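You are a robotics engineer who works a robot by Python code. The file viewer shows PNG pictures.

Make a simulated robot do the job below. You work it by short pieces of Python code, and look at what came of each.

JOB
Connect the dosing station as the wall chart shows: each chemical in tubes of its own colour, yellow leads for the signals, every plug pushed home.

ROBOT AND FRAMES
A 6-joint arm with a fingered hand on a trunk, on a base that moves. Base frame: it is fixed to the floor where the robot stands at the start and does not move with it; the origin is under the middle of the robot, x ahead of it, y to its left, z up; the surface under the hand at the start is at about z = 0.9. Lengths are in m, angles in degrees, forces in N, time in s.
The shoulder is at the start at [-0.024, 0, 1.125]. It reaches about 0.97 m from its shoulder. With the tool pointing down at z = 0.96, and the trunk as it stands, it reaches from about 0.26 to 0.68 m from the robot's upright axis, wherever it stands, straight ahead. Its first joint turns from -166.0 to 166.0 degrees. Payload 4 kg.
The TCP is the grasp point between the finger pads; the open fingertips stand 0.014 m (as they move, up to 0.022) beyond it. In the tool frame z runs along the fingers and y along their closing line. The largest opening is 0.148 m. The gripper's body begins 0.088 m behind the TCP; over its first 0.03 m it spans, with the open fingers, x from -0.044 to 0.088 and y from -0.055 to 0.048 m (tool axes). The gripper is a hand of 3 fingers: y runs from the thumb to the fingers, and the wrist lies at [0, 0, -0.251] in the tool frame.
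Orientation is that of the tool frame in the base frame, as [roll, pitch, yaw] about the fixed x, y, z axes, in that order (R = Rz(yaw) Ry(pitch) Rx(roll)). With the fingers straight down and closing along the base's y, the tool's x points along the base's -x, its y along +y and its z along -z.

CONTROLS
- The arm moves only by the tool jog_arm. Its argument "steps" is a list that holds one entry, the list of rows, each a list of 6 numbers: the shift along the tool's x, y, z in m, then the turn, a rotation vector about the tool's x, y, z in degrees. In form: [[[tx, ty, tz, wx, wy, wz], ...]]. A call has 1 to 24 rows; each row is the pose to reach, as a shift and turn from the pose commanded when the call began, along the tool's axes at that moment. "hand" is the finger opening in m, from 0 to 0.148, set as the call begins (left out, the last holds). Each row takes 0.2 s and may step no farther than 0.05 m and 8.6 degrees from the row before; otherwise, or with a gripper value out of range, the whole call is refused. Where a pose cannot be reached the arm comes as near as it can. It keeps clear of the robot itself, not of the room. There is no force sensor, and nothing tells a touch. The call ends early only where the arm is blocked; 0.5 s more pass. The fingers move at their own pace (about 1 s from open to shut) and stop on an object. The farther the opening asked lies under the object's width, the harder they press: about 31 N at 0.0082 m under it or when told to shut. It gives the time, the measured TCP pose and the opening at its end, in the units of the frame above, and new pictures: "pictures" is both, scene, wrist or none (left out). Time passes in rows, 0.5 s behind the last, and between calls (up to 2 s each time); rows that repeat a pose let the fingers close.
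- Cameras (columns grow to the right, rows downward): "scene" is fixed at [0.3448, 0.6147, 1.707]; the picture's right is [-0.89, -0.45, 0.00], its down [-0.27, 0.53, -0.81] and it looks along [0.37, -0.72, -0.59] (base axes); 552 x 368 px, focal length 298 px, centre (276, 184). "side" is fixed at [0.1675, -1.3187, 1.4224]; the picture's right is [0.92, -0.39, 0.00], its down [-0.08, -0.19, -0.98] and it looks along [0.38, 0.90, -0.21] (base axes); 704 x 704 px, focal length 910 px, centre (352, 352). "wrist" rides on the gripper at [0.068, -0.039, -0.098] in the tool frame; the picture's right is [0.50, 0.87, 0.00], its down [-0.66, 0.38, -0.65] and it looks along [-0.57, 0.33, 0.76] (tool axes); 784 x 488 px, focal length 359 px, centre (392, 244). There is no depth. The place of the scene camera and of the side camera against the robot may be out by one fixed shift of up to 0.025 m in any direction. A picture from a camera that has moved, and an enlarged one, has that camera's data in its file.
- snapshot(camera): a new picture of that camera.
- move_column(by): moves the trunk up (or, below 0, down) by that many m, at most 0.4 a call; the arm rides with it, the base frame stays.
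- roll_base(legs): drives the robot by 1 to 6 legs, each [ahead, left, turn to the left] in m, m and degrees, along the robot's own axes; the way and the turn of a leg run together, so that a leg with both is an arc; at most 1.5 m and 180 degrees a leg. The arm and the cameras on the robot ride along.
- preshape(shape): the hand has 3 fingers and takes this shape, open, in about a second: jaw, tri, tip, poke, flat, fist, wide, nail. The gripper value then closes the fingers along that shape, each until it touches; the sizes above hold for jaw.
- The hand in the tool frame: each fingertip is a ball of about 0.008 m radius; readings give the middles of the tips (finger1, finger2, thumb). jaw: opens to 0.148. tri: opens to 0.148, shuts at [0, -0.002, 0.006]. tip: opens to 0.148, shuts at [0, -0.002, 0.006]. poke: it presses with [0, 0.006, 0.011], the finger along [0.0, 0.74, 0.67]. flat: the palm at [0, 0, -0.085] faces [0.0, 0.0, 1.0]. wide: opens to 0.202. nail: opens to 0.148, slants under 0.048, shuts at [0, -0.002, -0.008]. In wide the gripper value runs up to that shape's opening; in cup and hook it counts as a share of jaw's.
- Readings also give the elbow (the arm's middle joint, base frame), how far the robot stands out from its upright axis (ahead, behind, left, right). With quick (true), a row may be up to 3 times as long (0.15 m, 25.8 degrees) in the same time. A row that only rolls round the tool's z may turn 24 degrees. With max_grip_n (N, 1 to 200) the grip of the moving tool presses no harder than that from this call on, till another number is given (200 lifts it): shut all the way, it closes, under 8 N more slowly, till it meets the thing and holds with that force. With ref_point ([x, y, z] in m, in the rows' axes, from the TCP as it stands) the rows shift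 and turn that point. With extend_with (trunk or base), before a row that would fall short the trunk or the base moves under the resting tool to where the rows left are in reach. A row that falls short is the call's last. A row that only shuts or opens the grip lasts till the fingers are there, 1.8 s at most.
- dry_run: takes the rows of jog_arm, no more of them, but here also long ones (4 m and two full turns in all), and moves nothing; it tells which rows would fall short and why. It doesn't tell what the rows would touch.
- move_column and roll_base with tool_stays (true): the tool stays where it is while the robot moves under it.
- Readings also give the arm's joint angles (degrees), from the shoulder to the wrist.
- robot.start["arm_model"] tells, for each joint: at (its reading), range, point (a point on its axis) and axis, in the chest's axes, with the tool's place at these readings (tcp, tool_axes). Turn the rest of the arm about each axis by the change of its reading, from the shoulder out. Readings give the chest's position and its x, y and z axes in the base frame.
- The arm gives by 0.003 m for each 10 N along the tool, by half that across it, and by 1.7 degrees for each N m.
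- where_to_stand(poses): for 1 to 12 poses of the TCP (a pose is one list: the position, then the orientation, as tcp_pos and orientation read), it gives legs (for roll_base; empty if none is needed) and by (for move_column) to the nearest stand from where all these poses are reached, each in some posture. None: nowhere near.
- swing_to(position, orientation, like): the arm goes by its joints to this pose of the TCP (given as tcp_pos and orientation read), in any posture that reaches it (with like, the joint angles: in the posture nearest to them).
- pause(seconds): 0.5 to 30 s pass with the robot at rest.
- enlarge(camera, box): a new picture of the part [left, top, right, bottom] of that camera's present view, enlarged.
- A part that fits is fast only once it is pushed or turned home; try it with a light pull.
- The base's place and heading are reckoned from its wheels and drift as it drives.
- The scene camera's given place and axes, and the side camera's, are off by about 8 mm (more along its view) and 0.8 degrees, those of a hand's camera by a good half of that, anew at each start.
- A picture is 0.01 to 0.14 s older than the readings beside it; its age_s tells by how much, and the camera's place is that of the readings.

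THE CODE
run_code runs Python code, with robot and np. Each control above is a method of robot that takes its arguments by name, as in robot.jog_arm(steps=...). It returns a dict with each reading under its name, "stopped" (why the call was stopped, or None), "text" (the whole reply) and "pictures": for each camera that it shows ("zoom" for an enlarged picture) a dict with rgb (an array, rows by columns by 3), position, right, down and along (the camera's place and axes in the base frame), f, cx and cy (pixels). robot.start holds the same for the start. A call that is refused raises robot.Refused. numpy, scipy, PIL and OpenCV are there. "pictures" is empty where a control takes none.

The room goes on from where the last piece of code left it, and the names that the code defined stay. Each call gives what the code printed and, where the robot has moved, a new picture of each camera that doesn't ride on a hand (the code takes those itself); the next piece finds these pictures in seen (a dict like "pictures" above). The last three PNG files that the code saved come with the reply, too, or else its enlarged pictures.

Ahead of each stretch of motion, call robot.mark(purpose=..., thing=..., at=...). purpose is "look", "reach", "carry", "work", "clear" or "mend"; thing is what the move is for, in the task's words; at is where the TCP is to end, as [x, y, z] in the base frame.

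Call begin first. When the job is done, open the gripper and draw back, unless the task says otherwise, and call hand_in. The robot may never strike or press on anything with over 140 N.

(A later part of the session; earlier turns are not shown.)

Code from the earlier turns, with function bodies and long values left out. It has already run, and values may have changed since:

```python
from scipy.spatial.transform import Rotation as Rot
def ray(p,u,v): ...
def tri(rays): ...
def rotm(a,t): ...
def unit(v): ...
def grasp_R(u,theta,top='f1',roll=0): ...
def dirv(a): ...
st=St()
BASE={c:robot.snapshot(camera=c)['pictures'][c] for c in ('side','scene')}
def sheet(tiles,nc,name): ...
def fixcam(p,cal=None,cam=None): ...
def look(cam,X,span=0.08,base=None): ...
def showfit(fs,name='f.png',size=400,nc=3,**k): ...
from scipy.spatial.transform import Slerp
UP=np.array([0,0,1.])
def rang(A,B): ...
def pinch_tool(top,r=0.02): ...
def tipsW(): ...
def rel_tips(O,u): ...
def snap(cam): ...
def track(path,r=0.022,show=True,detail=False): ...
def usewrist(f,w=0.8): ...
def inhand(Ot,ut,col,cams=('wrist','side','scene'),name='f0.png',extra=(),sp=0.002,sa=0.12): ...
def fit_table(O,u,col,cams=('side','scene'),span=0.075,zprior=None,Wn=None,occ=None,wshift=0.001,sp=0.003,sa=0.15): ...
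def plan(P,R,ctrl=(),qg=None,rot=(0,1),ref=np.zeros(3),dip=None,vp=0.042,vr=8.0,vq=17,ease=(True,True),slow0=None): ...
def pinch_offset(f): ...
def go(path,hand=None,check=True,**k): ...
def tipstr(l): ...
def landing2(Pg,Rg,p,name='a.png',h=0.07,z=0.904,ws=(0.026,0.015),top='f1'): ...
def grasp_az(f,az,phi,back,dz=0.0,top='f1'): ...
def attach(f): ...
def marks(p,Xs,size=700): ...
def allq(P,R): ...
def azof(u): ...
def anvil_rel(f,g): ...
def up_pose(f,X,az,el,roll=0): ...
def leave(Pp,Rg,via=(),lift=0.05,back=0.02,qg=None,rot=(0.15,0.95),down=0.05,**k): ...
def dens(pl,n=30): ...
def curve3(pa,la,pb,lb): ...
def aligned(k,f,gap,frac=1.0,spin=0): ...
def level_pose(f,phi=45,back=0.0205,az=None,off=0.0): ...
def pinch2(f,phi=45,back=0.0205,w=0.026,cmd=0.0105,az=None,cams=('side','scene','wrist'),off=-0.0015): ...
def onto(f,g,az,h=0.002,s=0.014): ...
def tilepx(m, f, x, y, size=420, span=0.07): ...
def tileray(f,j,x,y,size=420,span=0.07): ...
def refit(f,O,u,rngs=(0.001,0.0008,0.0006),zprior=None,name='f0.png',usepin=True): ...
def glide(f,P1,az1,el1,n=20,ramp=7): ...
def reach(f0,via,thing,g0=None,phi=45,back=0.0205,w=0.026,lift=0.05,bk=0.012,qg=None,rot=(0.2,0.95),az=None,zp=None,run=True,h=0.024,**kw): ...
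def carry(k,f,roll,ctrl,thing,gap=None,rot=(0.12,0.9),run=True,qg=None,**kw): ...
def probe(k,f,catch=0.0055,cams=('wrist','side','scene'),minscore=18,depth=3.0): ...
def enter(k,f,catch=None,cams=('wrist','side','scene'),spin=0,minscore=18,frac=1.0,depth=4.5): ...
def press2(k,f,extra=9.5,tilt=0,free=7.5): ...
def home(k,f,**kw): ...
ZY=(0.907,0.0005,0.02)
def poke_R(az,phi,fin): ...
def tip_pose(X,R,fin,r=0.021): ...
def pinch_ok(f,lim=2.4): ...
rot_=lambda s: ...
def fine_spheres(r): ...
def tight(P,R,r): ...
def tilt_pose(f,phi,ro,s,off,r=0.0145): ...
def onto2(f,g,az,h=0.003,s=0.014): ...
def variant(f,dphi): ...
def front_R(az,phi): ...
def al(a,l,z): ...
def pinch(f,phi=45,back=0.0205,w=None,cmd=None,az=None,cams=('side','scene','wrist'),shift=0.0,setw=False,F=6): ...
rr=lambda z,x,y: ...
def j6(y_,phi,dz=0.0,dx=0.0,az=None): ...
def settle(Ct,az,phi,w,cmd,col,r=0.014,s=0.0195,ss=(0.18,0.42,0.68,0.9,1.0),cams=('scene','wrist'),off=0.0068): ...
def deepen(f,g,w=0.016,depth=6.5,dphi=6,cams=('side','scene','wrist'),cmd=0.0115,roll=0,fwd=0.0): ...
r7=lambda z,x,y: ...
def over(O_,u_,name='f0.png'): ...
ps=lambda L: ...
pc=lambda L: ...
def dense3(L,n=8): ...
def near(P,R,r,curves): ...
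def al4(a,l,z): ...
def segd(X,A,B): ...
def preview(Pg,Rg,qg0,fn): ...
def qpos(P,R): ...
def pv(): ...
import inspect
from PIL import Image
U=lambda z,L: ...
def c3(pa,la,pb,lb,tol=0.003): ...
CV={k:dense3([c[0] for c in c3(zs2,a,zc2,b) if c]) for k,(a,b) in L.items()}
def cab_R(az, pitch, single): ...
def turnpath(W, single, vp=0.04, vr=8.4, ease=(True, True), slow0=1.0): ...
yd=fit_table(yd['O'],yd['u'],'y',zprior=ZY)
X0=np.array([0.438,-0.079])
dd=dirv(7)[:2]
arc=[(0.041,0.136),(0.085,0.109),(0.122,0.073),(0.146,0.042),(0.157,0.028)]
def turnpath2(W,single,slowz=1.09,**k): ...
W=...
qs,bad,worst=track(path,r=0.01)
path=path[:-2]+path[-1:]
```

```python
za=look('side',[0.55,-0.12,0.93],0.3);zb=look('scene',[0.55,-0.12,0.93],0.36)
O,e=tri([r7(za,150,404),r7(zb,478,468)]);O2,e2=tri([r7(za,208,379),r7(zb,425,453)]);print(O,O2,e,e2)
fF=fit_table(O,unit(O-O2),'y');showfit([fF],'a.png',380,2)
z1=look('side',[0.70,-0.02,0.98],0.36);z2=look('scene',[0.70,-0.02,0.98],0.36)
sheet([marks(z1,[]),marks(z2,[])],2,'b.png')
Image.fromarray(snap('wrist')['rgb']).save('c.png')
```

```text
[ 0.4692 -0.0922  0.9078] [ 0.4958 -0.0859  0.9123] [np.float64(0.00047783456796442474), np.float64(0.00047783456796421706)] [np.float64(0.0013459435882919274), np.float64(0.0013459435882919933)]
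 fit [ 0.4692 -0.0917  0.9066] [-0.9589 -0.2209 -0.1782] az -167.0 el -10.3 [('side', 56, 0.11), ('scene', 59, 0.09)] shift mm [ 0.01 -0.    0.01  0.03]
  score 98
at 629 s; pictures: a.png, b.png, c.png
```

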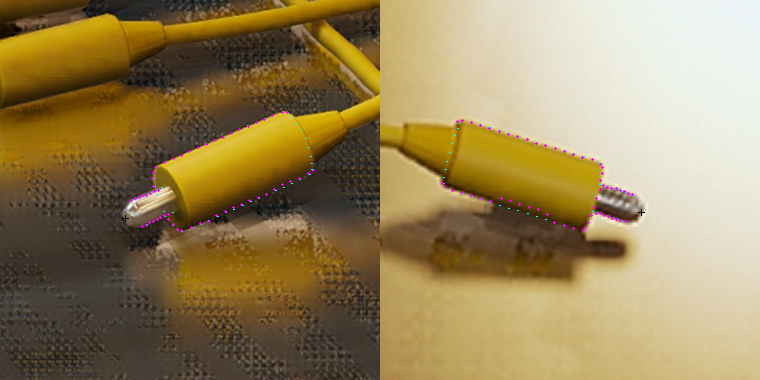

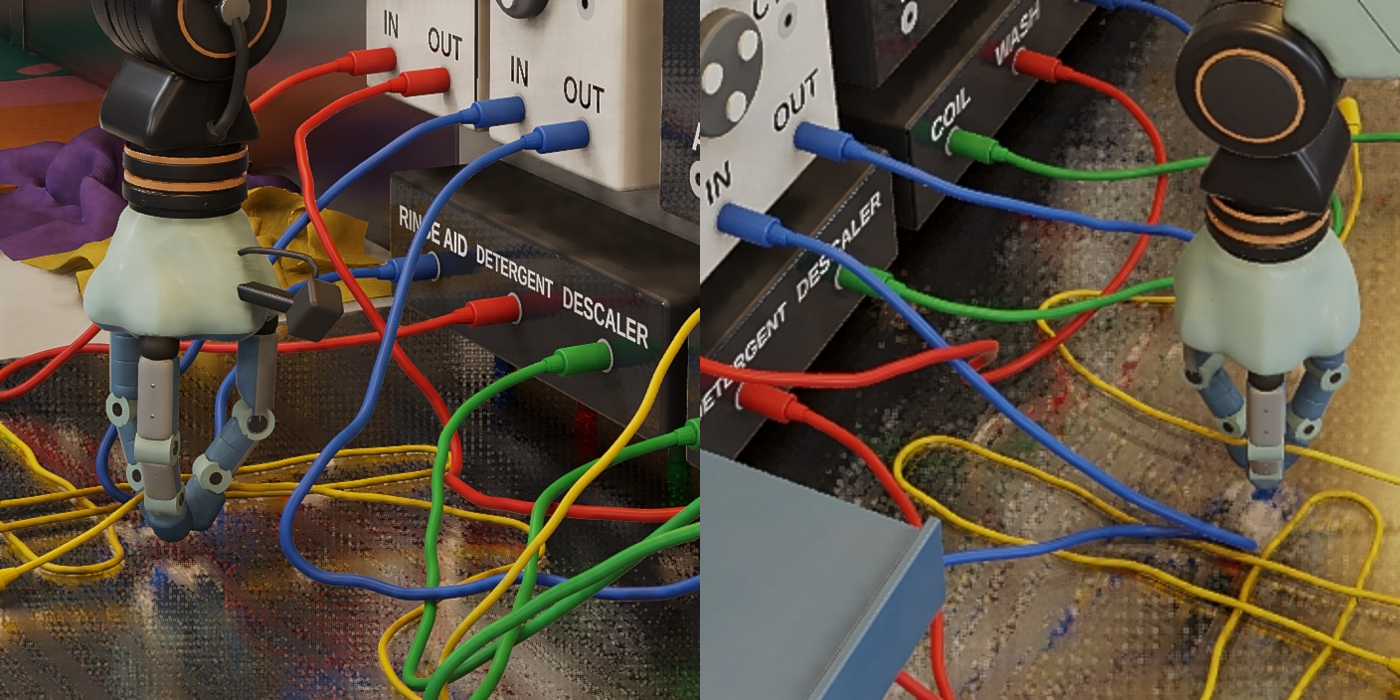

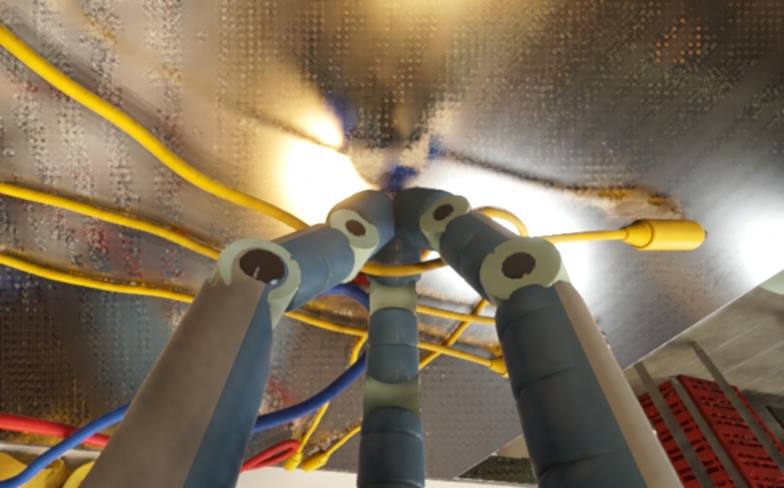

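```python
b1=c3(z1,[(520,108),(470,115),(400,145),(340,185),(290,235),(190,350),(120,425),(105,470),(125,500)],z2,[(25,215),(80,238),(150,262),(230,330),(290,390),(380,460),(470,520),(555,548)],0.004);print(b1)
r2=c3(z1,[(340,105),(302,130),(310,205),(350,280),(400,350),(450,420)],z2,[(-100,330),(0,365),(100,380),(180,372),(250,352),(295,348),(280,365),(265,378)],0.004);print(r2)
CV['b1']=dense3([c[-1] for c in b1 if c]);CV['r2']=dense3([c[0] for c in r2 if c])
TB={k:CV[k] for k in ('b1','r2','blue')}
f0=dict(fF);f0['u']=dirv(-167);f0['O']=fF['O']+0.002*f0['u'];f0['O'][2]=0.907
Pg,Rg=level_pose(f0,45,0.0205);print(allq(Pg,Rg),near(Pg,Rg,0.02,TB))
for s in (0.003,0.014):
  for ph in (45,35,28,24):
    R=grasp_R(dirv(-170),90-ph,'f1');C=yd['O']-s*dirv(-170);C[2]=0.914;P=C-R@pinch_tool('f1',0.0145)
    print(s,ph,allq(P,R),near(P,R,0.015,TB))
import linecache,re
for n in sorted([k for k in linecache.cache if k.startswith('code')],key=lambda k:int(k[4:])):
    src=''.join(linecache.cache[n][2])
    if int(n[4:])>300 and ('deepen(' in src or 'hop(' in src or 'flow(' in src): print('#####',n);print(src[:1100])
```

```text
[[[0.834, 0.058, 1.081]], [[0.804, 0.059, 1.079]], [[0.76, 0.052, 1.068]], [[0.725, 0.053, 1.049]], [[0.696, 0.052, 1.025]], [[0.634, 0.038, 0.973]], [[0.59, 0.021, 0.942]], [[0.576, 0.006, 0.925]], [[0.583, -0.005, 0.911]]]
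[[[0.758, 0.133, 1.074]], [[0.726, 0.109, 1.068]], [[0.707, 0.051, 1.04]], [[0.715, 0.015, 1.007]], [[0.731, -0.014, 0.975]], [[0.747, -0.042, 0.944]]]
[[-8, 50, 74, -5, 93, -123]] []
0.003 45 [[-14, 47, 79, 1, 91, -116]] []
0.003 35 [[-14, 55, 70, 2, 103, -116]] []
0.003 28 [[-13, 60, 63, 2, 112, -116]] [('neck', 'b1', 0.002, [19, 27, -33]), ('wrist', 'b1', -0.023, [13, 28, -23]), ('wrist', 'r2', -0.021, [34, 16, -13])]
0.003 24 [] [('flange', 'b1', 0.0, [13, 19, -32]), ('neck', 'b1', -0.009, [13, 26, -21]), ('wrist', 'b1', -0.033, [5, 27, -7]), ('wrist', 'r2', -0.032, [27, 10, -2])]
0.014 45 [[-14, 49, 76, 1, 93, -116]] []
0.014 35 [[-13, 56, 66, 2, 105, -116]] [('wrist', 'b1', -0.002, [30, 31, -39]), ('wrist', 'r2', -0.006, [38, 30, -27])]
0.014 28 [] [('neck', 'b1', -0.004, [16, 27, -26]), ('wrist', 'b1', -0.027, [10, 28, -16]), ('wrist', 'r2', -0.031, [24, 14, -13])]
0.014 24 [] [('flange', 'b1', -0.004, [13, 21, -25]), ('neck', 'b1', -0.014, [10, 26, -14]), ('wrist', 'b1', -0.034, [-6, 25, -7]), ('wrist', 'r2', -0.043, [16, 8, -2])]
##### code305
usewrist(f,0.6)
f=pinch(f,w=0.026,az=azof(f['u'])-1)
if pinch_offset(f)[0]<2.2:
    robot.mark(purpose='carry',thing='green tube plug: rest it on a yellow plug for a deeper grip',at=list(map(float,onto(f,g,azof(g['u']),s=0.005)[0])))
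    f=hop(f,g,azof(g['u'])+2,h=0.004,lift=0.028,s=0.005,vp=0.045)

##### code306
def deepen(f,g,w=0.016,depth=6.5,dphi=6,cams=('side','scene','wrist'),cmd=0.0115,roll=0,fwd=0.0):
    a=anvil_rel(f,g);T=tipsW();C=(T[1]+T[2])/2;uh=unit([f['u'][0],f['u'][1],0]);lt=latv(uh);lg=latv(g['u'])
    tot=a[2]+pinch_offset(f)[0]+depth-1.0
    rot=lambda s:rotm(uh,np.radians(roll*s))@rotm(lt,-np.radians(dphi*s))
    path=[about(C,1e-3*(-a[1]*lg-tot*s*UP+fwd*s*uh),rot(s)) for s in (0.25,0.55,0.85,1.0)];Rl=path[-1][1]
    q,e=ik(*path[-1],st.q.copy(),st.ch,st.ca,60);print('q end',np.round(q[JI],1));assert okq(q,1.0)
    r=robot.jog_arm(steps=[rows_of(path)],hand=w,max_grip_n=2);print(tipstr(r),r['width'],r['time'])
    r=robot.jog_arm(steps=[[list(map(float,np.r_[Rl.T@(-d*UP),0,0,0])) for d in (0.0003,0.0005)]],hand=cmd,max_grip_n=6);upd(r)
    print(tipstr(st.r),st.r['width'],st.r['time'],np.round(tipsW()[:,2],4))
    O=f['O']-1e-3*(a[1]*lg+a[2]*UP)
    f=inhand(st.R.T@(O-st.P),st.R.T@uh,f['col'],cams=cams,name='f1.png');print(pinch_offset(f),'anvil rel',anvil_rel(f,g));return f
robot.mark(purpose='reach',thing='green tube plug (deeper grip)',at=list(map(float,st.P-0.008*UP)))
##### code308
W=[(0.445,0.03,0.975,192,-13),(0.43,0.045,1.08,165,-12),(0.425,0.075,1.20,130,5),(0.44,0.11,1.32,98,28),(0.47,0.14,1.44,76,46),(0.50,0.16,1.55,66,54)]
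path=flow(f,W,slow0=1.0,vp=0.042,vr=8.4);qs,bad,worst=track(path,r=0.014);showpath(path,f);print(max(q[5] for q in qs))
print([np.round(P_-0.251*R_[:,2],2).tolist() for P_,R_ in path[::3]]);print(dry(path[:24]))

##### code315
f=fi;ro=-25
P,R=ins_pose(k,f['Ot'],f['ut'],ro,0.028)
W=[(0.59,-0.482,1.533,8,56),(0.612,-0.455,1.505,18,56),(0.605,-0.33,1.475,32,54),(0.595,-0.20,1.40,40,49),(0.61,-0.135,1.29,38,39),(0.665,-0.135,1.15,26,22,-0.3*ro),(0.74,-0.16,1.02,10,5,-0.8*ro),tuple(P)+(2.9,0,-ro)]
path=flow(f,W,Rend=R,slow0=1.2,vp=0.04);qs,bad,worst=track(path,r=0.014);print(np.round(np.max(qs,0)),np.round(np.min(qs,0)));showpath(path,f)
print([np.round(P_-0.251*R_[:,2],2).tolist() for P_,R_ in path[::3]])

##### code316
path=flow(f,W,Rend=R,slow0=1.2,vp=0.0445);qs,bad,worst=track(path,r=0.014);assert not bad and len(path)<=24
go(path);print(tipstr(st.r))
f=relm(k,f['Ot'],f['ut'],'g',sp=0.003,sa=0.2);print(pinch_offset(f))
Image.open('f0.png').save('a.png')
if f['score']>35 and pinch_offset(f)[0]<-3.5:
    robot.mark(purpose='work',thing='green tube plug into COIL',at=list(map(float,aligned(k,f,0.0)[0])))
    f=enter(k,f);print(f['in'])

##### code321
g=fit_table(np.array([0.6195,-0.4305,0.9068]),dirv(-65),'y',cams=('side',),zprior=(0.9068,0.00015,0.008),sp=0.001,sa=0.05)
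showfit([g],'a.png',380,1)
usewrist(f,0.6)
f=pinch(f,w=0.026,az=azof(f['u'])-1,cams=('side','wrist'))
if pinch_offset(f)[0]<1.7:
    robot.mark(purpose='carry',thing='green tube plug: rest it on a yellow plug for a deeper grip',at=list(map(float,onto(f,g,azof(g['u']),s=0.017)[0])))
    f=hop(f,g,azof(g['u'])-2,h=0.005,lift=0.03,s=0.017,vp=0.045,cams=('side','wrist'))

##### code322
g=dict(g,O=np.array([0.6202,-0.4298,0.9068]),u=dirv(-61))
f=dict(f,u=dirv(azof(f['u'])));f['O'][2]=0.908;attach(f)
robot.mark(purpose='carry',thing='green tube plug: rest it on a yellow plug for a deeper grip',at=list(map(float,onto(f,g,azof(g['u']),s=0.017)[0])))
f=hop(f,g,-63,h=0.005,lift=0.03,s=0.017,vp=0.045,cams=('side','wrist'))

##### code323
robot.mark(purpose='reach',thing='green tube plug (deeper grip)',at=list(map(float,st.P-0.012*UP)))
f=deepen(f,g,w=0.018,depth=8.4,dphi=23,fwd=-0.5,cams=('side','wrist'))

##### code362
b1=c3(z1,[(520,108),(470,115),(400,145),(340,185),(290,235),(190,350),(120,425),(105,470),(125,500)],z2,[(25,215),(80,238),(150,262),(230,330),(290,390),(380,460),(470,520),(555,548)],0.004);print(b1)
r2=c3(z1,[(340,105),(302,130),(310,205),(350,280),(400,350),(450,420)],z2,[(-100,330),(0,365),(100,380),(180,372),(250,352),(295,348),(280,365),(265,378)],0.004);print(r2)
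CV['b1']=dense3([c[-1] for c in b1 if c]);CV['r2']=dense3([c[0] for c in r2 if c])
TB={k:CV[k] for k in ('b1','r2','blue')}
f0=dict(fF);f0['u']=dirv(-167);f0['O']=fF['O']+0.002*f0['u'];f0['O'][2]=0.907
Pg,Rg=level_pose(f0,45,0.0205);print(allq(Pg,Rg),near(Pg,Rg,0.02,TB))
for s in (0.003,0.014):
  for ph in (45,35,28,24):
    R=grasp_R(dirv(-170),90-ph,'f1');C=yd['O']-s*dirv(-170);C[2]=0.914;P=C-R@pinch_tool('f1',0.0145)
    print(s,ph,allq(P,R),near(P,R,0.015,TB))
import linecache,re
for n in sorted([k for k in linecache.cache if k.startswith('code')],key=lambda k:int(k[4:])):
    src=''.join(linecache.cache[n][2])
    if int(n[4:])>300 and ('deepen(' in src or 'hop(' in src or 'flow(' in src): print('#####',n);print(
at 629 s; pictures: none, as the robot has not moved
```

```python
ks=sorted([k for k in linecache.cache if k.startswith('code')],key=lambda k:int(k[4:]));print(ks[-45:])
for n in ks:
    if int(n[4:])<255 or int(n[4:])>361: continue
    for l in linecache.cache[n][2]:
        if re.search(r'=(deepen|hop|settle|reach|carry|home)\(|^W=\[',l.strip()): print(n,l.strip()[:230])
```

```text
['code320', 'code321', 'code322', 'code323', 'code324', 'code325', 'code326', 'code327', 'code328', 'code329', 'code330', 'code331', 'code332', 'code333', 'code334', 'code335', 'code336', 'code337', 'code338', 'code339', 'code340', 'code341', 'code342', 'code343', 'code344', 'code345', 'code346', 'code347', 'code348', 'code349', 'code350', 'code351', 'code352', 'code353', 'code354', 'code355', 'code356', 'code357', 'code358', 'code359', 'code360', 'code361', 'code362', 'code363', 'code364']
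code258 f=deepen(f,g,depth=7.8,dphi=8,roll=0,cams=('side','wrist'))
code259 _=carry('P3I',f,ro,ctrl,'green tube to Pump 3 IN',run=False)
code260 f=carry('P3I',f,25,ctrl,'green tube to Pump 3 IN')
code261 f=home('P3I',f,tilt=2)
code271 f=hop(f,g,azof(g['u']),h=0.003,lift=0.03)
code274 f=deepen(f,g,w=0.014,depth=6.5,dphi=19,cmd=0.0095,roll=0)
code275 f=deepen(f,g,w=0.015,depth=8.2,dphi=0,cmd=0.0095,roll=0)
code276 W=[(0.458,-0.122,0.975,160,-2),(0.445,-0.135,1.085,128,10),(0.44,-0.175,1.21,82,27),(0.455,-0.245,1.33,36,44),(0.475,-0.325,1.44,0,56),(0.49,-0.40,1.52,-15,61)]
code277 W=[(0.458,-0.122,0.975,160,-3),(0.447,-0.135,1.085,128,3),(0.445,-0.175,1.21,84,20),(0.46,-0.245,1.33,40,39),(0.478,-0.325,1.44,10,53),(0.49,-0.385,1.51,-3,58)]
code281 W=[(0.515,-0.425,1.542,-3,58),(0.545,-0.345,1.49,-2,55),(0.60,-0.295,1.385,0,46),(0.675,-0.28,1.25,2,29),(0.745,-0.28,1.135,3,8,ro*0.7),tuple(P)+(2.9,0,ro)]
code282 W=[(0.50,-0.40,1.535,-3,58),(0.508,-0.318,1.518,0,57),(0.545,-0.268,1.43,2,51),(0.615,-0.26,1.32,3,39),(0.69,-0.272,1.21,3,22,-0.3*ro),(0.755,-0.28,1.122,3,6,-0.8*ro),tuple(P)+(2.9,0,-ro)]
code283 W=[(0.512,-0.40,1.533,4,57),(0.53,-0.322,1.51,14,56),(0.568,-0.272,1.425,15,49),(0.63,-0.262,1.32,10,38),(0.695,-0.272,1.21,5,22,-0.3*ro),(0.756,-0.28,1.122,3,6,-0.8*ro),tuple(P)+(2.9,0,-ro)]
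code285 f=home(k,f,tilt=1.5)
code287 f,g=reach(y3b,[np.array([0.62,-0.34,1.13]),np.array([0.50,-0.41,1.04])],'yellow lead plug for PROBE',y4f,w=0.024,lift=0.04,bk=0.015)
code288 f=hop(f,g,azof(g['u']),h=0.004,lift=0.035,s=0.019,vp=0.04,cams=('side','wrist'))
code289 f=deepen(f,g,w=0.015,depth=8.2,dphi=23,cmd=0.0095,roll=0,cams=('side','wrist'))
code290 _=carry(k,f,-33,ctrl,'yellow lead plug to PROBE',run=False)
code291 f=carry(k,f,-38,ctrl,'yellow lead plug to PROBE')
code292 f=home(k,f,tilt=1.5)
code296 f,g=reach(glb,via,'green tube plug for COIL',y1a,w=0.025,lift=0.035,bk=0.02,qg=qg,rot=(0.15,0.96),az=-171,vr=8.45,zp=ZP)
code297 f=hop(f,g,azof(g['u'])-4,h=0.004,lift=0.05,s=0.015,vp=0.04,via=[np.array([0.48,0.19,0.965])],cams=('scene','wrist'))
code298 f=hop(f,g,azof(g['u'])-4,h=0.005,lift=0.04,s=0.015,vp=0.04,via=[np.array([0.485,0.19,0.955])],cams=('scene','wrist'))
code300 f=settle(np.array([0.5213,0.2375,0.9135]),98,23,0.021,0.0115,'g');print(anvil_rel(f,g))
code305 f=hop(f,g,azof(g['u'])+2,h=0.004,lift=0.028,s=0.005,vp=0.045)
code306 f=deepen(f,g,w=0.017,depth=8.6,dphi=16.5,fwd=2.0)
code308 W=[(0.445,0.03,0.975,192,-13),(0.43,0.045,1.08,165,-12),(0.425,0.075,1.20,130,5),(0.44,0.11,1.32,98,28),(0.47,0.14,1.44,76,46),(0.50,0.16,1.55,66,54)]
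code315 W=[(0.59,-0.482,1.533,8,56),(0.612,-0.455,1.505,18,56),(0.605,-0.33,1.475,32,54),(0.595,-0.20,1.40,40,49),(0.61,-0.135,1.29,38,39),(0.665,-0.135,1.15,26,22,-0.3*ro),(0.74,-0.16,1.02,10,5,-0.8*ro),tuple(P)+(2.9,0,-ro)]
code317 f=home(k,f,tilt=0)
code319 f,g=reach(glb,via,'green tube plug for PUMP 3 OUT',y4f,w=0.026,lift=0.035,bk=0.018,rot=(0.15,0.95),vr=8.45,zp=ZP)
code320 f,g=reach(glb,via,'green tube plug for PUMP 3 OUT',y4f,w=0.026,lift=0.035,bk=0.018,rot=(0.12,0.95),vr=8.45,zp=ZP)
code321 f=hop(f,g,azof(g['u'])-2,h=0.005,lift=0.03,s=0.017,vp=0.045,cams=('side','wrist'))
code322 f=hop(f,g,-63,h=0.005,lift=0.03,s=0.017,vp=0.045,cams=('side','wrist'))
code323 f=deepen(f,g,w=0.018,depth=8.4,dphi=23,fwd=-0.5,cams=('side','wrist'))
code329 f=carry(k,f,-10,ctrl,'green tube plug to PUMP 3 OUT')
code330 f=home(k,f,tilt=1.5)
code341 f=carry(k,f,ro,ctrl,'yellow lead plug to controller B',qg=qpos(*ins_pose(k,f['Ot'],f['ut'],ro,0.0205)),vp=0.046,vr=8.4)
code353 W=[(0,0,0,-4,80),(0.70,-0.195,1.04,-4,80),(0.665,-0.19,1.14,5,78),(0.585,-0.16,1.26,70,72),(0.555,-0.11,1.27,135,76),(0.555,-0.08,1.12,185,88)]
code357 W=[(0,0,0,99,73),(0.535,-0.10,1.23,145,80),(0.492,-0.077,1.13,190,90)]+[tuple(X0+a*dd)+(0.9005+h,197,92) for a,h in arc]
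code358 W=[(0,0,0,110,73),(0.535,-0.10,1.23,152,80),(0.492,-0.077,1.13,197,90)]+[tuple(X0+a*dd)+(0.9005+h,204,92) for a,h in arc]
at 629 s; pictures: none, as the robot has not moved
```

```python
Pg,Rg=level_pose(f0,45,0.0205);Pp=Pg+0.024*UP;qg=qpos(Pp,Rg)
path=plan(Pp,Rg,ctrl=[st.P+0.06*UP,st.P+np.array([-0.03,-0.01,0.075]),Pp+0.05*UP],qg=qg,rot=(0.15,0.95),vp=0.035,vr=8.4,slow0=1.5)
qs,bad,worst=track(path,r=0.02);print([near(p,r,0.02,TB) for p,r in path])
if not bad:
    robot.mark(purpose='reach',thing='yellow lead plug for controller B',at=list(map(float,Pg)))
    go([(st.P+0.001*UP,st.R)]+path,hand=0.024,max_grip_n=15);Wn=snap('wrist')
    f=fit_table(f0['O'],f0['u'],'y',cams=('side','scene','wrist'),zprior=ZY,Wn=Wn,sp=0.004,sa=0.12)
    g=fit_table(yd['O'],yd['u'],'y',zprior=(0.9068,0.0005,0.04),sp=0.0015,sa=0.06)
    showfit([f,g],'f0.png',380,3);Pg,Rg=level_pose(f,45,0.0205);landing2(Pg,Rg,Wn,ws=(0.024,0.015))
```

```text
rows 12 q end [  -8.   48.   74.   -5.   95. -124.] min|J6| 51 bad [] clear {'table': (0.0175, 'f2tip', 11)}
[[], [], [], [], [], [], [], [], [], [], [], []]
 t 632.3 tcp [ 0.486  -0.09    0.9381] err mm [ 0.7 -2.1 -0.2] deg 0.16 w 0.0229 q [  -7.4   47.7   74.6   -4.8   94.9 -123.8]
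 fit [ 0.4633 -0.097   0.9014] [-0.9142 -0.4014  0.0551] az -156.3 el 3.2 [('side', 31, 0.14), ('scene', 17, 0.0), ('wrist', 29, 0.26)] shift mm [-0.07 -0.38  0.   -0.46  0.42 -0.54]
  score 51
 fit [ 0.4524 -0.0177  0.9067] [-0.9844 -0.1722 -0.0356] az -170.1 el -2.0 [('side', 42, 0.04), ('scene', 56, 0.09)] shift mm [ 0.   -0.01  0.01 -0.  ]
  score 60
at 633 s; pictures: scene, side, f0.png, a.png
```

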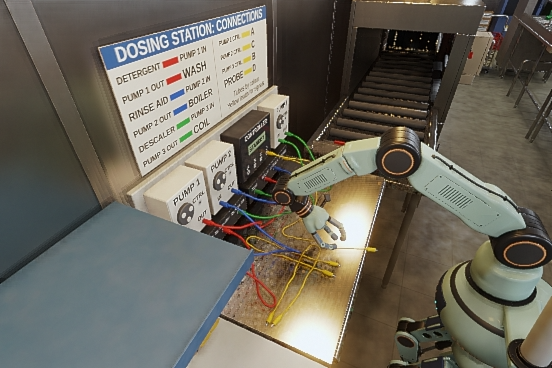

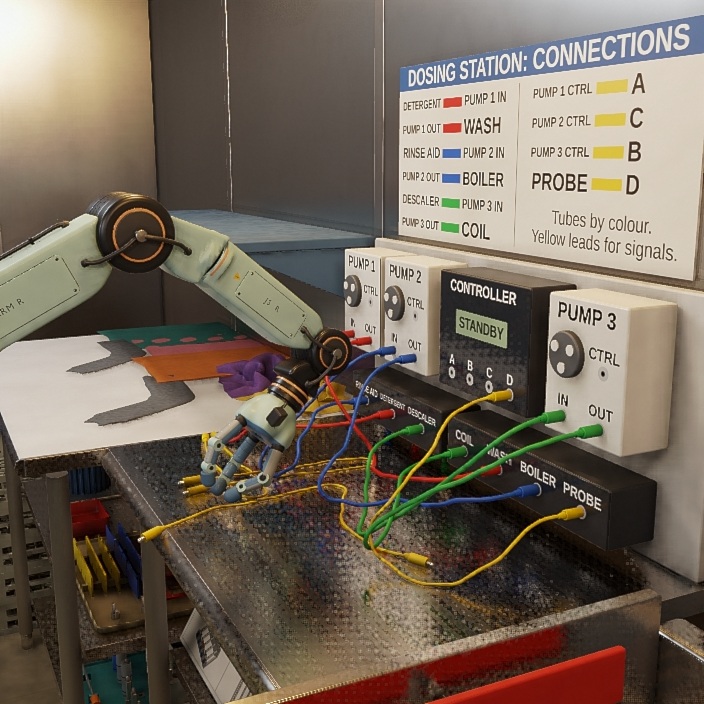

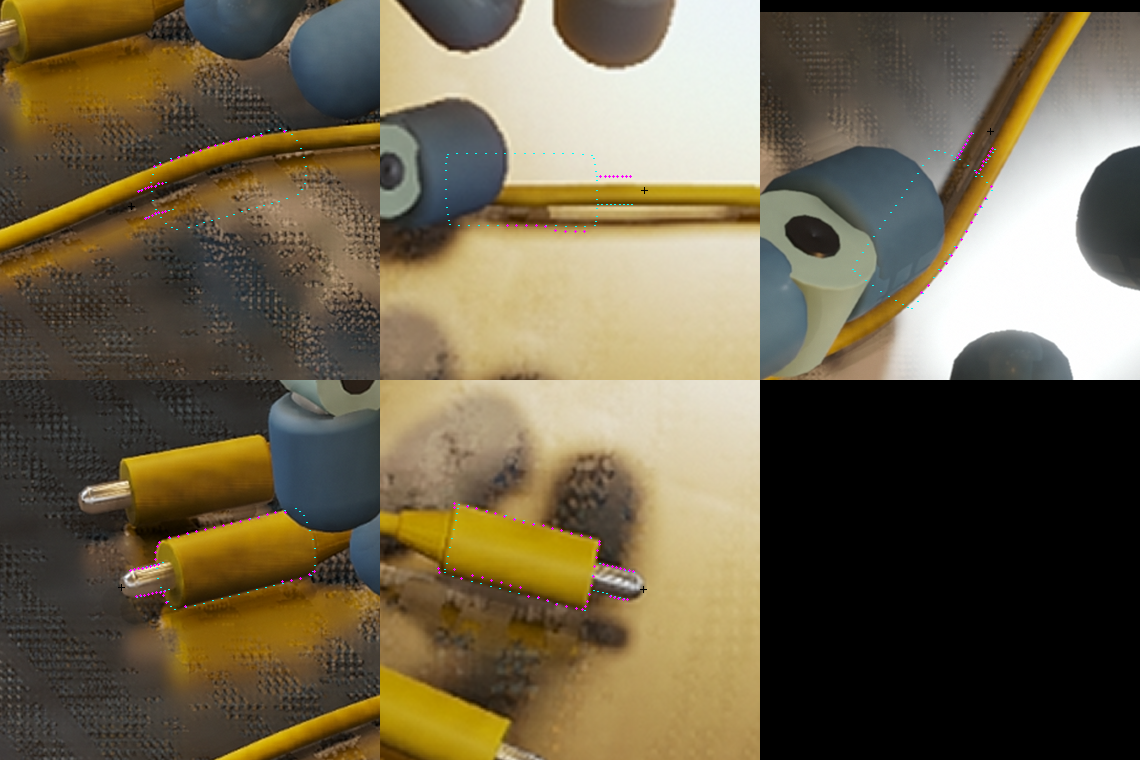

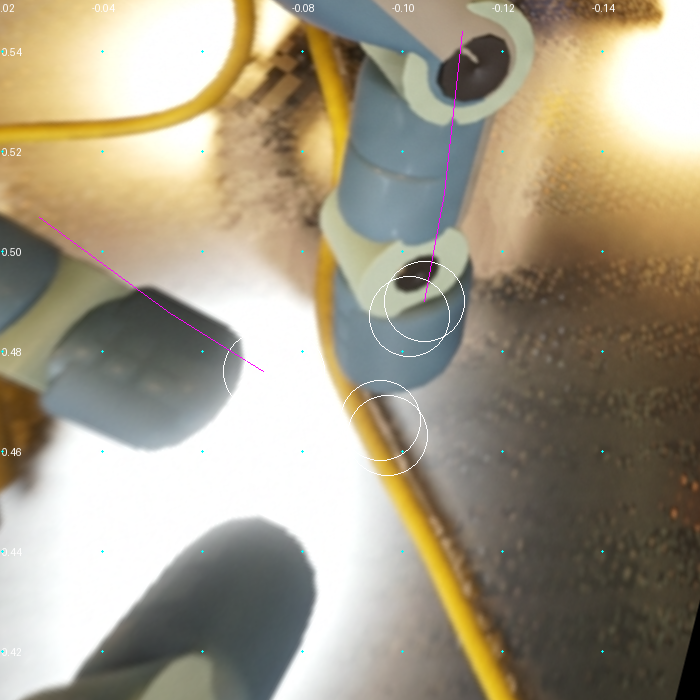

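```python
sb=fixcam(BASE['side'],cam='side');cb=fixcam(BASE['scene'],cam='scene')
X,e=tri([ray(sb,150,534),ray(cb,372,249)]);print(X,e)
za=look('side',X+[0.02,0,0],0.12);zb=look('scene',X+[0.02,0,0],0.14)
sheet([marks(za,[X]),marks(zb,[X])],2,'a.png');Image.fromarray(snap('wrist')['rgb']).save('c.png')
```

```text
[ 0.3706 -0.1392  0.9016] [np.float64(6.656625897398459e-05), np.float64(6.656625897391905e-05)]
at 633 s; pictures: a.png, c.png
```

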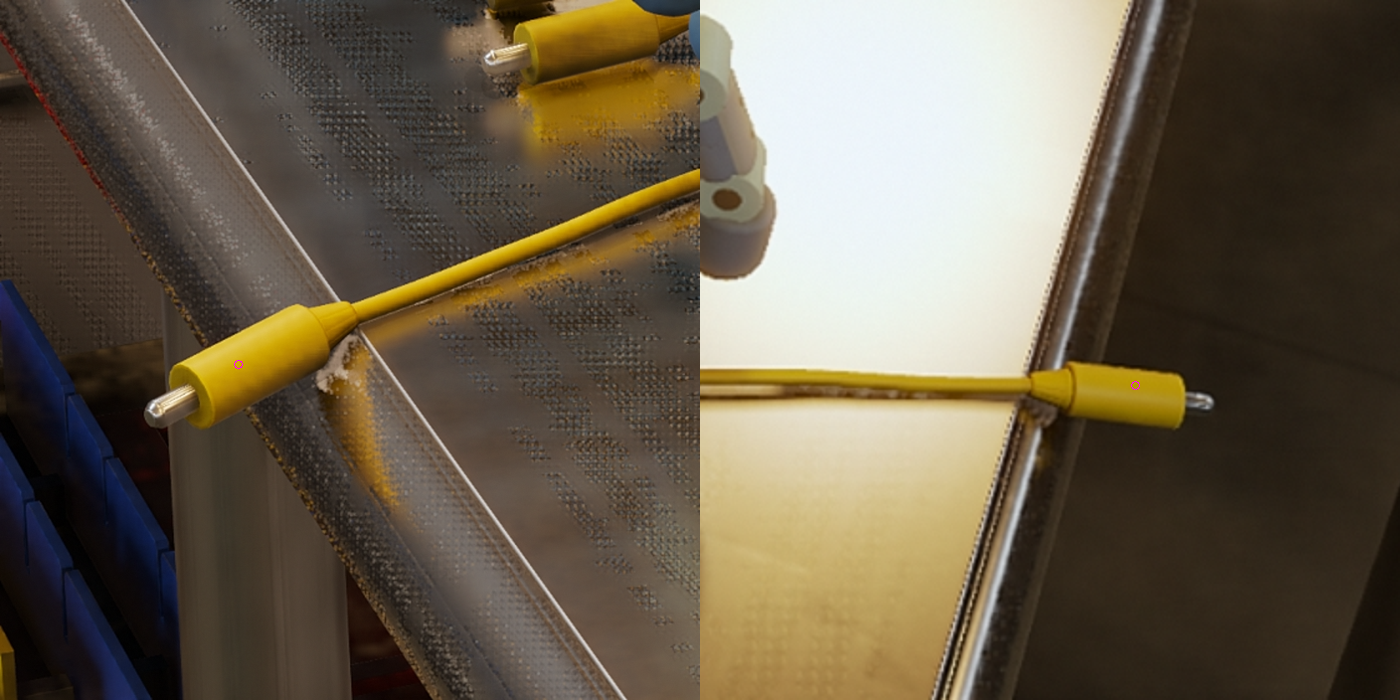

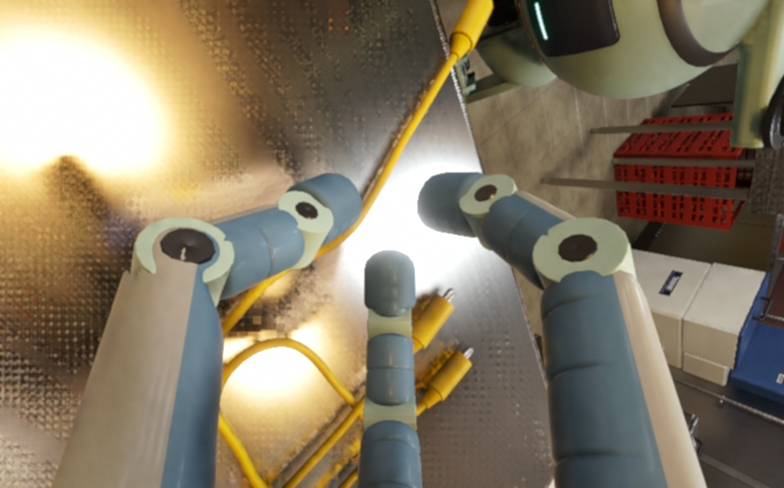

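```python
O,e=tri([r7(za,190,397),r7(zb,483,402)]);O2,e2=tri([r7(za,318,328),r7(zb,370,390)]);print(O,O2,e,e2)
f=fit_table(O,unit(O-O2),'y');showfit([f],'a.png',380,2)
def onzr(r,z): o,d=r;return o+d*(z-o[2])/d[2]
print('bright line side',[np.round(onzr(r7(za,*p),0.9005),4) for p in [(120,0),(358,330),(622,695)]])
print('bright line scene',[np.round(onzr(r7(zb,*p),0.9005),4) for p in [(433,0),(330,375),(243,695)]])
# outer silhouettes as tangent lines in the x-z section
def tang(z,p,y0=-0.135):
    o,d=r7(z,*p);e=unit(np.array([-0.05,1,0]));n=unit(np.cross(d,e));n=n*np.sign(-n[0]);return n,n@o
T=[tang(za,(0,45)),tang(za,(250,412)),tang(za,(450,695)),tang(zb,(492,5)),tang(zb,(405,330)),tang(zb,(312,695))]
for n,c in T: print(np.round(n,3),round(c,4),'x at z=.89,y=-.135:',round((c-n[2]*0.89+n[1]*0.135)/n[0],4))
```

```text
[ 0.3601 -0.1426  0.8983] [ 0.3856 -0.1304  0.9024] [np.float64(0.0008002282872666643), np.float64(0.0008002282872665603)] [np.float64(0.0014090830488438762), np.float64(0.0014090830488439237)]
 fit [ 0.3612 -0.1421  0.8982] [-0.9014 -0.4123 -0.1319] az -155.4 el -7.6 [('side', 52, 0.05), ('scene', 50, 0.17)] shift mm [-0.03  0.01 -0.08 -0.05]
  score 71
bright line side [array([0.3845, 0.0642, 0.9005]), array([ 0.3945, -0.1294,  0.9005]), array([ 0.4033, -0.2961,  0.9005])]
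bright line scene [array([ 0.4018, -0.2733,  0.9005]), array([ 0.394 , -0.1321,  0.9005]), array([ 0.3882, -0.0307,  0.9005])]
[-0.892 -0.045 -0.45 ] -0.7254 x at z=.89,y=-.135: 0.3713
[-0.891 -0.045 -0.452] -0.7286 x at z=.89,y=-.135: 0.373
[-0.889 -0.044 -0.455] -0.7325 x at z=.89,y=-.135: 0.3752
[-0.999 -0.05   0.001] -0.3725 x at z=.89,y=-.135: 0.3802
[-0.999 -0.05   0.   ] -0.3726 x at z=.89,y=-.135: 0.3803
[-0.999 -0.05   0.002] -0.3706 x at z=.89,y=-.135: 0.3793
at 633 s; pictures: a.png
```

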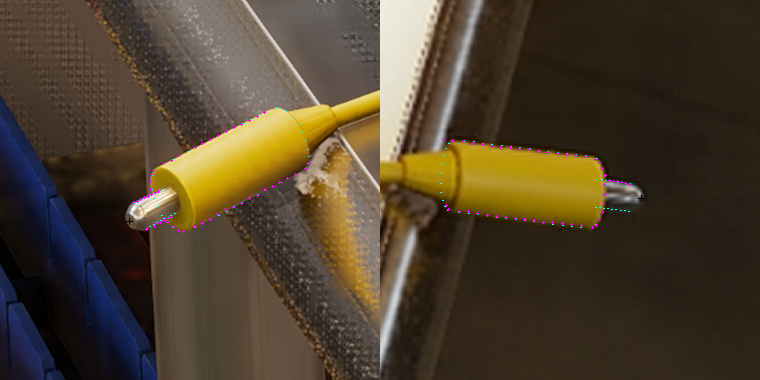

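```python
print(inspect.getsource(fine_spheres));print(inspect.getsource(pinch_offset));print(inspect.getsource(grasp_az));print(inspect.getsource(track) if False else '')
def edge2(P,R,r):
    best=(1,'')
    for n,c,rad in fine_spheres(r):
        X=P+R@c;x=X[0]+0.05*(X[1]+0.135);q=np.array([0.3948-x,X[2]-0.9005]);d1=np.linalg.norm(np.maximum(q,0))+min(q.max(),0)
        d2=np.hypot(x-0.399,X[2]-0.881)-0.019;d=min(d1,d2)-rad
        if d<best[0]: best=(round(float(d),4),n)
    return best
def epose(f,pitch,roll,daz,s,off,r=0.0165):
    az=azof(f['u'])+daz;R=rotm(f['u'],np.radians(roll))@grasp_R(dirv(az),90-pitch,'f1');n=rotm(f['u'],np.radians(roll))@unit(UP-f['u']*f['u'][2])
    C=f['O']-s*f['u']+off*n;return C-R@pinch_tool('f1',r),R
for pitch in (45,52,60):
  for roll in (0,10,-10,-20):
    o=[]
    for s in (0.018,0.0205):
      for off in np.arange(-0.004,0.008,0.0003):
        P,R=epose(f,pitch,roll,0,s,off);P2,_=epose(f,pitch,roll,0,s,off,0.019)
        e=min(edge2(P,R,0.0165),edge2(P2,R,0.019))
        if e[0]>=0: o.append((s,round(off*1e3,1),e[1]));break
    print(pitch,roll,o,allq(P,R))
```

```text
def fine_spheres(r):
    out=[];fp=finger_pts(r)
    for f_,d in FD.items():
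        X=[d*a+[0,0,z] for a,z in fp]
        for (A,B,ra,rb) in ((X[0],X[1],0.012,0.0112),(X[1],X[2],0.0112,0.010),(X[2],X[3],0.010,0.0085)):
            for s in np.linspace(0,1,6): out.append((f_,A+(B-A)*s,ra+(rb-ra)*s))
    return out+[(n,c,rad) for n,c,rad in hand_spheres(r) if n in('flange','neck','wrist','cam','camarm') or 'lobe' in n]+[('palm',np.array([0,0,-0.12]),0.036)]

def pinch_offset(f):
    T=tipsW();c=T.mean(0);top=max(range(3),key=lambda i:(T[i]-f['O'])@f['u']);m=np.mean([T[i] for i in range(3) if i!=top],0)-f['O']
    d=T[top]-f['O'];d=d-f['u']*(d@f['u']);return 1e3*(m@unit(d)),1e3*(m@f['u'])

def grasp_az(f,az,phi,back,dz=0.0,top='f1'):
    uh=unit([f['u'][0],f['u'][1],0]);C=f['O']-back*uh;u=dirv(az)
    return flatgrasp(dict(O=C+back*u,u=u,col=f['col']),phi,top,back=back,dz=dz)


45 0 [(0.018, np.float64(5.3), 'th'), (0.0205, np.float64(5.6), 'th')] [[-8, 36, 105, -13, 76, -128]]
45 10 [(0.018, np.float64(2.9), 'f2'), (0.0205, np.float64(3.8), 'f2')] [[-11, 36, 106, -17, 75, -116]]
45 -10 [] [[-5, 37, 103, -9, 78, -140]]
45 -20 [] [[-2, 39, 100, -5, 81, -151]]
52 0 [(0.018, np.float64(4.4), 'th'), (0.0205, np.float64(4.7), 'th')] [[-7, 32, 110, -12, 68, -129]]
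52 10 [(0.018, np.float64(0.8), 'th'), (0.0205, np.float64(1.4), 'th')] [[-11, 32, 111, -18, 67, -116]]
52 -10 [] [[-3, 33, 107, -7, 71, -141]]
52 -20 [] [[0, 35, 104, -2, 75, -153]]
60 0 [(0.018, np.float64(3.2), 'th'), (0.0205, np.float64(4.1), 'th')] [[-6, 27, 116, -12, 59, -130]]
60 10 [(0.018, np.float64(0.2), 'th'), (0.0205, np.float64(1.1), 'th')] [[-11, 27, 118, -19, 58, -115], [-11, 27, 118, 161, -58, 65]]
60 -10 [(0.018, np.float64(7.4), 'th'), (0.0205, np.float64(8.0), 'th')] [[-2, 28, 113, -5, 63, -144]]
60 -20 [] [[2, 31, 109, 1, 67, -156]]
at 633 s; pictures: none, as the robot has not moved
```

```python
for roll in (11,13,15,17):
  for pitch in (52,55):
    for off in np.arange(-0.004,0.008,0.0002):
        P,R=epose(f,pitch,roll,0,0.0195,off);P2,_=epose(f,pitch,roll,0,0.0195,off,0.019)
        e=min(edge2(P,R,0.0165),edge2(P2,R,0.019))
        if e[0]>=0: print(roll,pitch,round(off*1e3,1),e[1]);break
Pg,Rg=epose(f,54,13,0,0.0195,0.0005,0.0195);Pp=Pg+0.022*UP
path=plan(Pp,Rg,ctrl=[Pp+np.array([0.03,0.012,0.02])],vp=0.03);qs,bad,worst=track(path,r=0.02)
if not bad:
    robot.mark(purpose='reach',thing='yellow lead plug for controller B',at=list(map(float,Pg)))
    go(path);Wn=snap('wrist')
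    f=fit_table(f['O'],f['u'],'y',cams=('side','scene','wrist'),Wn=Wn,sp=0.0015,sa=0.06);showfit([f],'f0.png',420,3);Image.fromarray(Wn['rgb']).save('c.png')
```

```text
11 52 1.0 f2
11 55 0.4 th
13 52 2.0 f2
13 55 1.0 f2
15 52 3.0 f2
15 55 2.0 f2
17 52 4.0 f2
17 55 2.8 f2
 rows 7 q end [ -12.   28.  114.  -20.   67. -112.] min|J6| 67 bad [] clear {'table': (0.0097, 'f2tip', 6)}
 t 634.3 tcp [ 0.3722 -0.1327  0.9319] err mm [-1.5  0.8 -1.7] deg 0.27 w 0.0229 q [ -12.1   27.9  114.2  -19.6   66.3 -112.1]
 fit [ 0.3612 -0.1419  0.8981] [-0.8999 -0.4163 -0.1299] az -155.2 el -7.5 [('side', 56, 0.05), ('scene', 29, 0.06), ('wrist', 42, 0.05)] shift mm [-0.05 -0.04 -0.12  0.04 -0.33 -0.43]
  score 94
at 634 s; pictures: scene, side, f0.png, c.png
```

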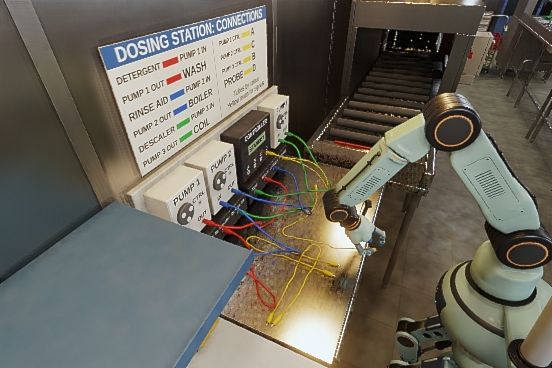

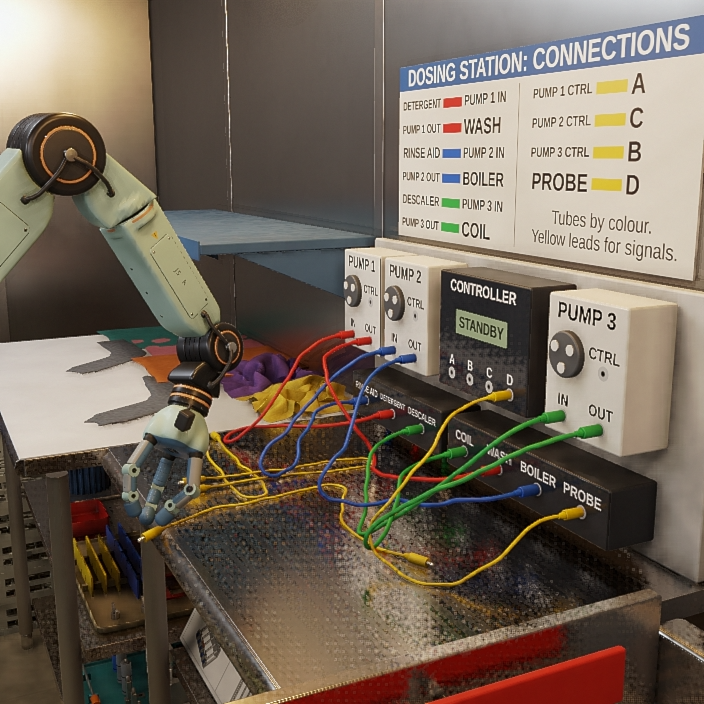

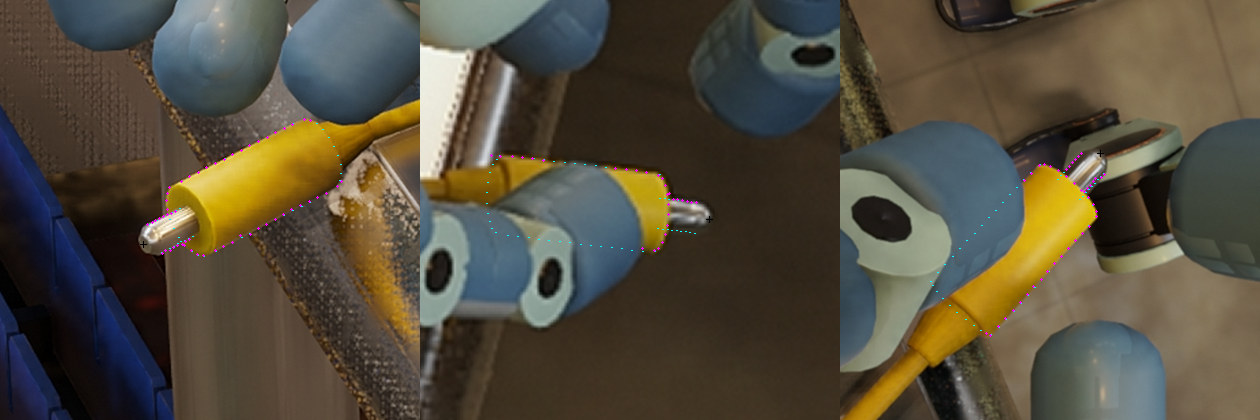

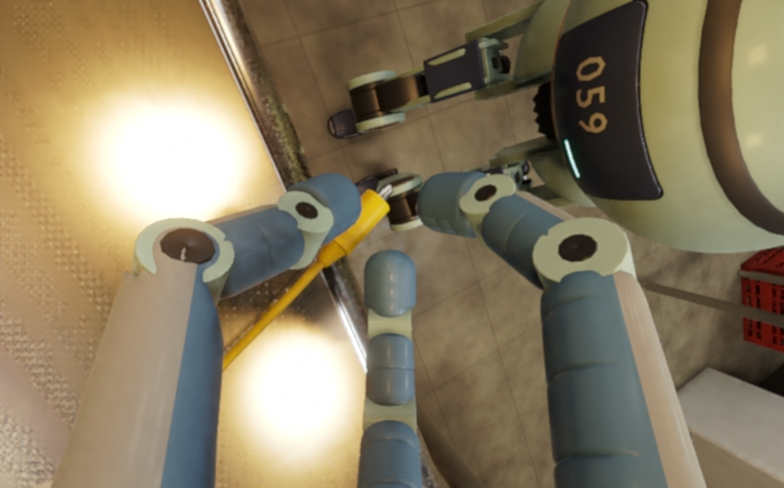

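```python
usewrist(f,0.6)
Po,Rg=epose(f,55,11,0,0.0195,0.0012,0.0195);Pc,_=epose(f,55,11,0,0.0195,0.0,0.0165)
go(plan(Po,Rg,vp=0.013,ease=(False,True)))
T=tipsW();C=(T[1]+T[2])/2;Ct=Po+Rg@pinch_tool('f1',0.0195);d=np.clip(Ct-C,-0.002,0.002);print('open',rel_tips(f['O'],f['u']),np.round(d*1e3,1))
P0=st.P.copy();R0=st.R.copy()
go([(P0+a*(Pc-Po+d),R0) for a in (0.4,0.75,1.0)],hand=0.0085,max_grip_n=6);print(tipstr(st.r),np.round(tipsW()[:,2],4))
f=inhand(st.R.T@(f['O']-st.P),st.R.T@f['u'],'y',name='f0.png');print(pinch_offset(f))
```

```text
t 635.2 tcp [ 0.3729 -0.1333  0.9135] err mm [-0.7  0.3  1.4] deg 0.28 w 0.0229 q [ -11.2   29.6  114.5  -19.    63.2 -114.5]
open [[2.3, -4.8, 22.2], [-18.7, -18.0, -0.6], [-19.5, 16.0, 6.1]] [ 0.9 -0.4 -1.5]
 t 636.3 tcp [ 0.3762 -0.1335  0.9096] err mm [ 1.   0.1 -0.4] deg 0.03 w 0.0133 q [ -11.1   30.3  113.9  -19.    63.1 -114.6]
f1 r  8.3 t  0.4 z  2.6 | f2 r 14.2 t -2.6 z  4.9 | th r 13.2 t  0.7 z  5.1 [0.9121 0.9004 0.9043]
 fit [ 0.3622 -0.1427  0.8972] [-0.8309 -0.5318 -0.1636] az -147.4 el -9.4 [('wrist', 17, 0.2), ('side', 39, 0.09), ('scene', 21, 0.3)] shift mm [-0.02 -0.13 -0.06 -0.62 -0.43  0.79]
 in hand [0.0058 0.0026 0.0199] [0.6606 0.2355 0.7129] phi 44.5 tips [[-11.1, -2.4, 13.2], [-20.2, -11.9, -0.1], [-17.6, 12.9, 4.2]] score 63
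(np.float64(1.9292711308678971), np.float64(-18.90743384221831))
at 636 s; pictures: scene, side, f0.png
```

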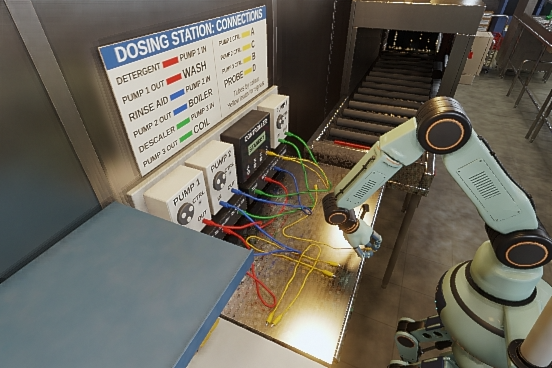

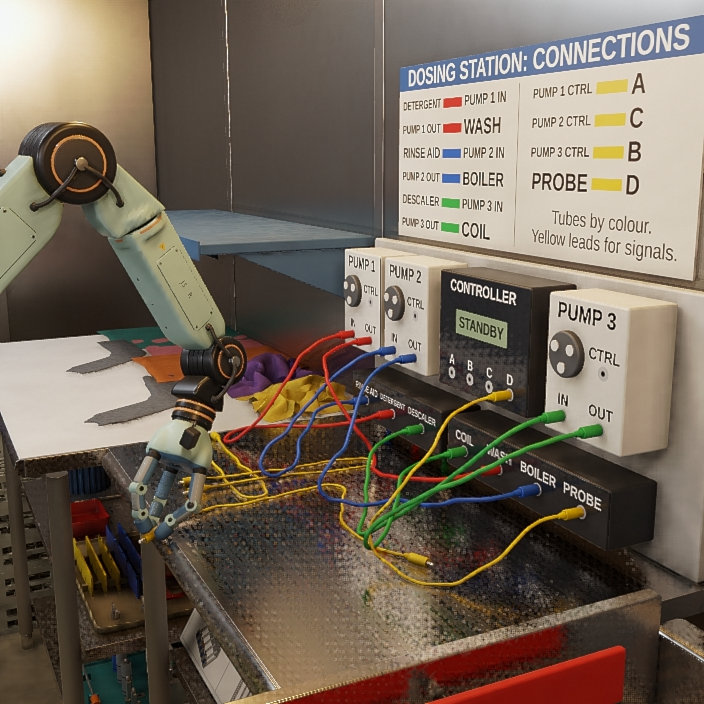

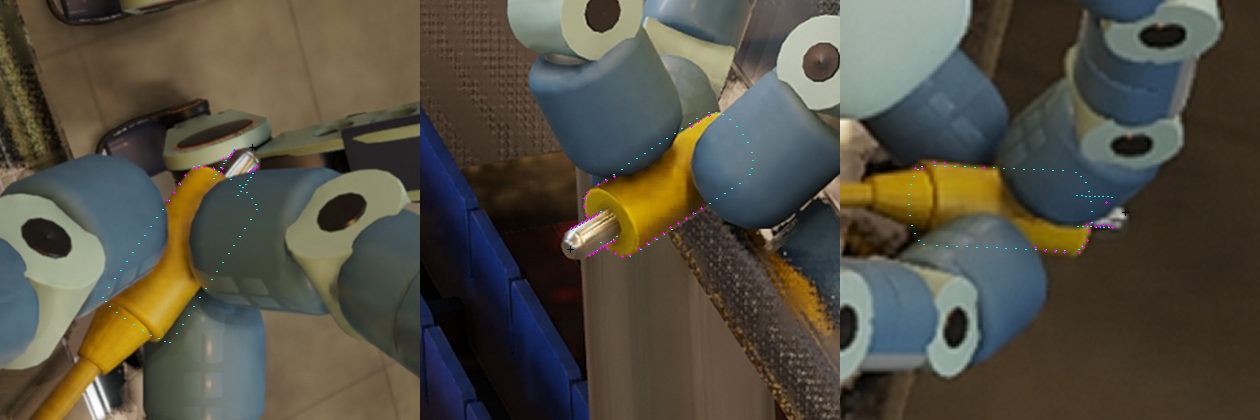

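```python
u=np.cos(np.radians(9))*dirv(-152)-np.sin(np.radians(9))*UP
f=attach(dict(f,O=np.array([0.3619,-0.1423,0.8973]),u=u));back=-pinch_offset(f)[1]*1e-3
R=up_pose(f,[0,0,0],187,0,0)[1];C=g['O']-0.006*dirv(azof(g['u']));C[2]=0.9005+0.0195+0.004;P=C-R@(f['Ot']-back*f['ut'])
path=plan(P,R,ctrl=[st.P+0.045*UP,P+np.array([-0.015,-0.02,0.025]),P+0.014*UP],qg=qpos(P,R),vp=0.04,rot=(0.1,0.9));qs,bad,worst=track(path,r=0.014)
assert not bad
robot.mark(purpose='carry',thing='yellow lead plug: rest it on another plug for a deeper grip',at=list(map(float,P)))
go(path);print(tipstr(st.r),np.round(tipsW()[:,2],4))
f=inhand(f['Ot'],f['ut'],'y',name='f1.png');print(pinch_offset(f),'anvil rel',anvil_rel(f,g),'pitch',np.degrees(np.arcsin(-st.R[2,2])))
```

```text
rows 7 q end [ -13.   46.   79.    3.   92. -111.] min|J6| 63 bad [] clear {'table': (0.0048, 'f2tip', 0)}
 t 638.2 tcp [ 0.4574 -0.0175  0.934 ] err mm [-0.6 -0.4  0.4] deg 0.29 w 0.0126 q [ -13.    45.9   79.3    2.7   91.6 -110.4]
f1 r  9.3 t  0.9 z  2.3 | f2 r 13.5 t -0.3 z  6.1 | th r 14.3 t  0.3 z  7.0 [0.9388 0.9244 0.9249]
 fit [ 0.4395 -0.0185  0.9219] [-0.9964 -0.0798 -0.0291] az -175.4 el -1.7 [('wrist', 15, 0.03), ('side', 38, 0.08), ('scene', 29, 0.15)] shift mm [ 0.01 -0.02  0.    0.   -0.13  0.08]
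 in hand [0.0033 0.0031 0.0212] [0.6021 0.3438 0.7206] phi 43.9 tips [[-10.2, -0.7, 16.6], [-18.5, -10.9, 2.0], [-18.0, 13.5, 2.4]] score 63
(np.float64(2.15875184365447), np.float64(-18.243291035836478)) anvil rel [-5.3  0.2  2.4 -5.3] pitch 45.492059709173965
at 638 s; pictures: scene, side, f1.png
```

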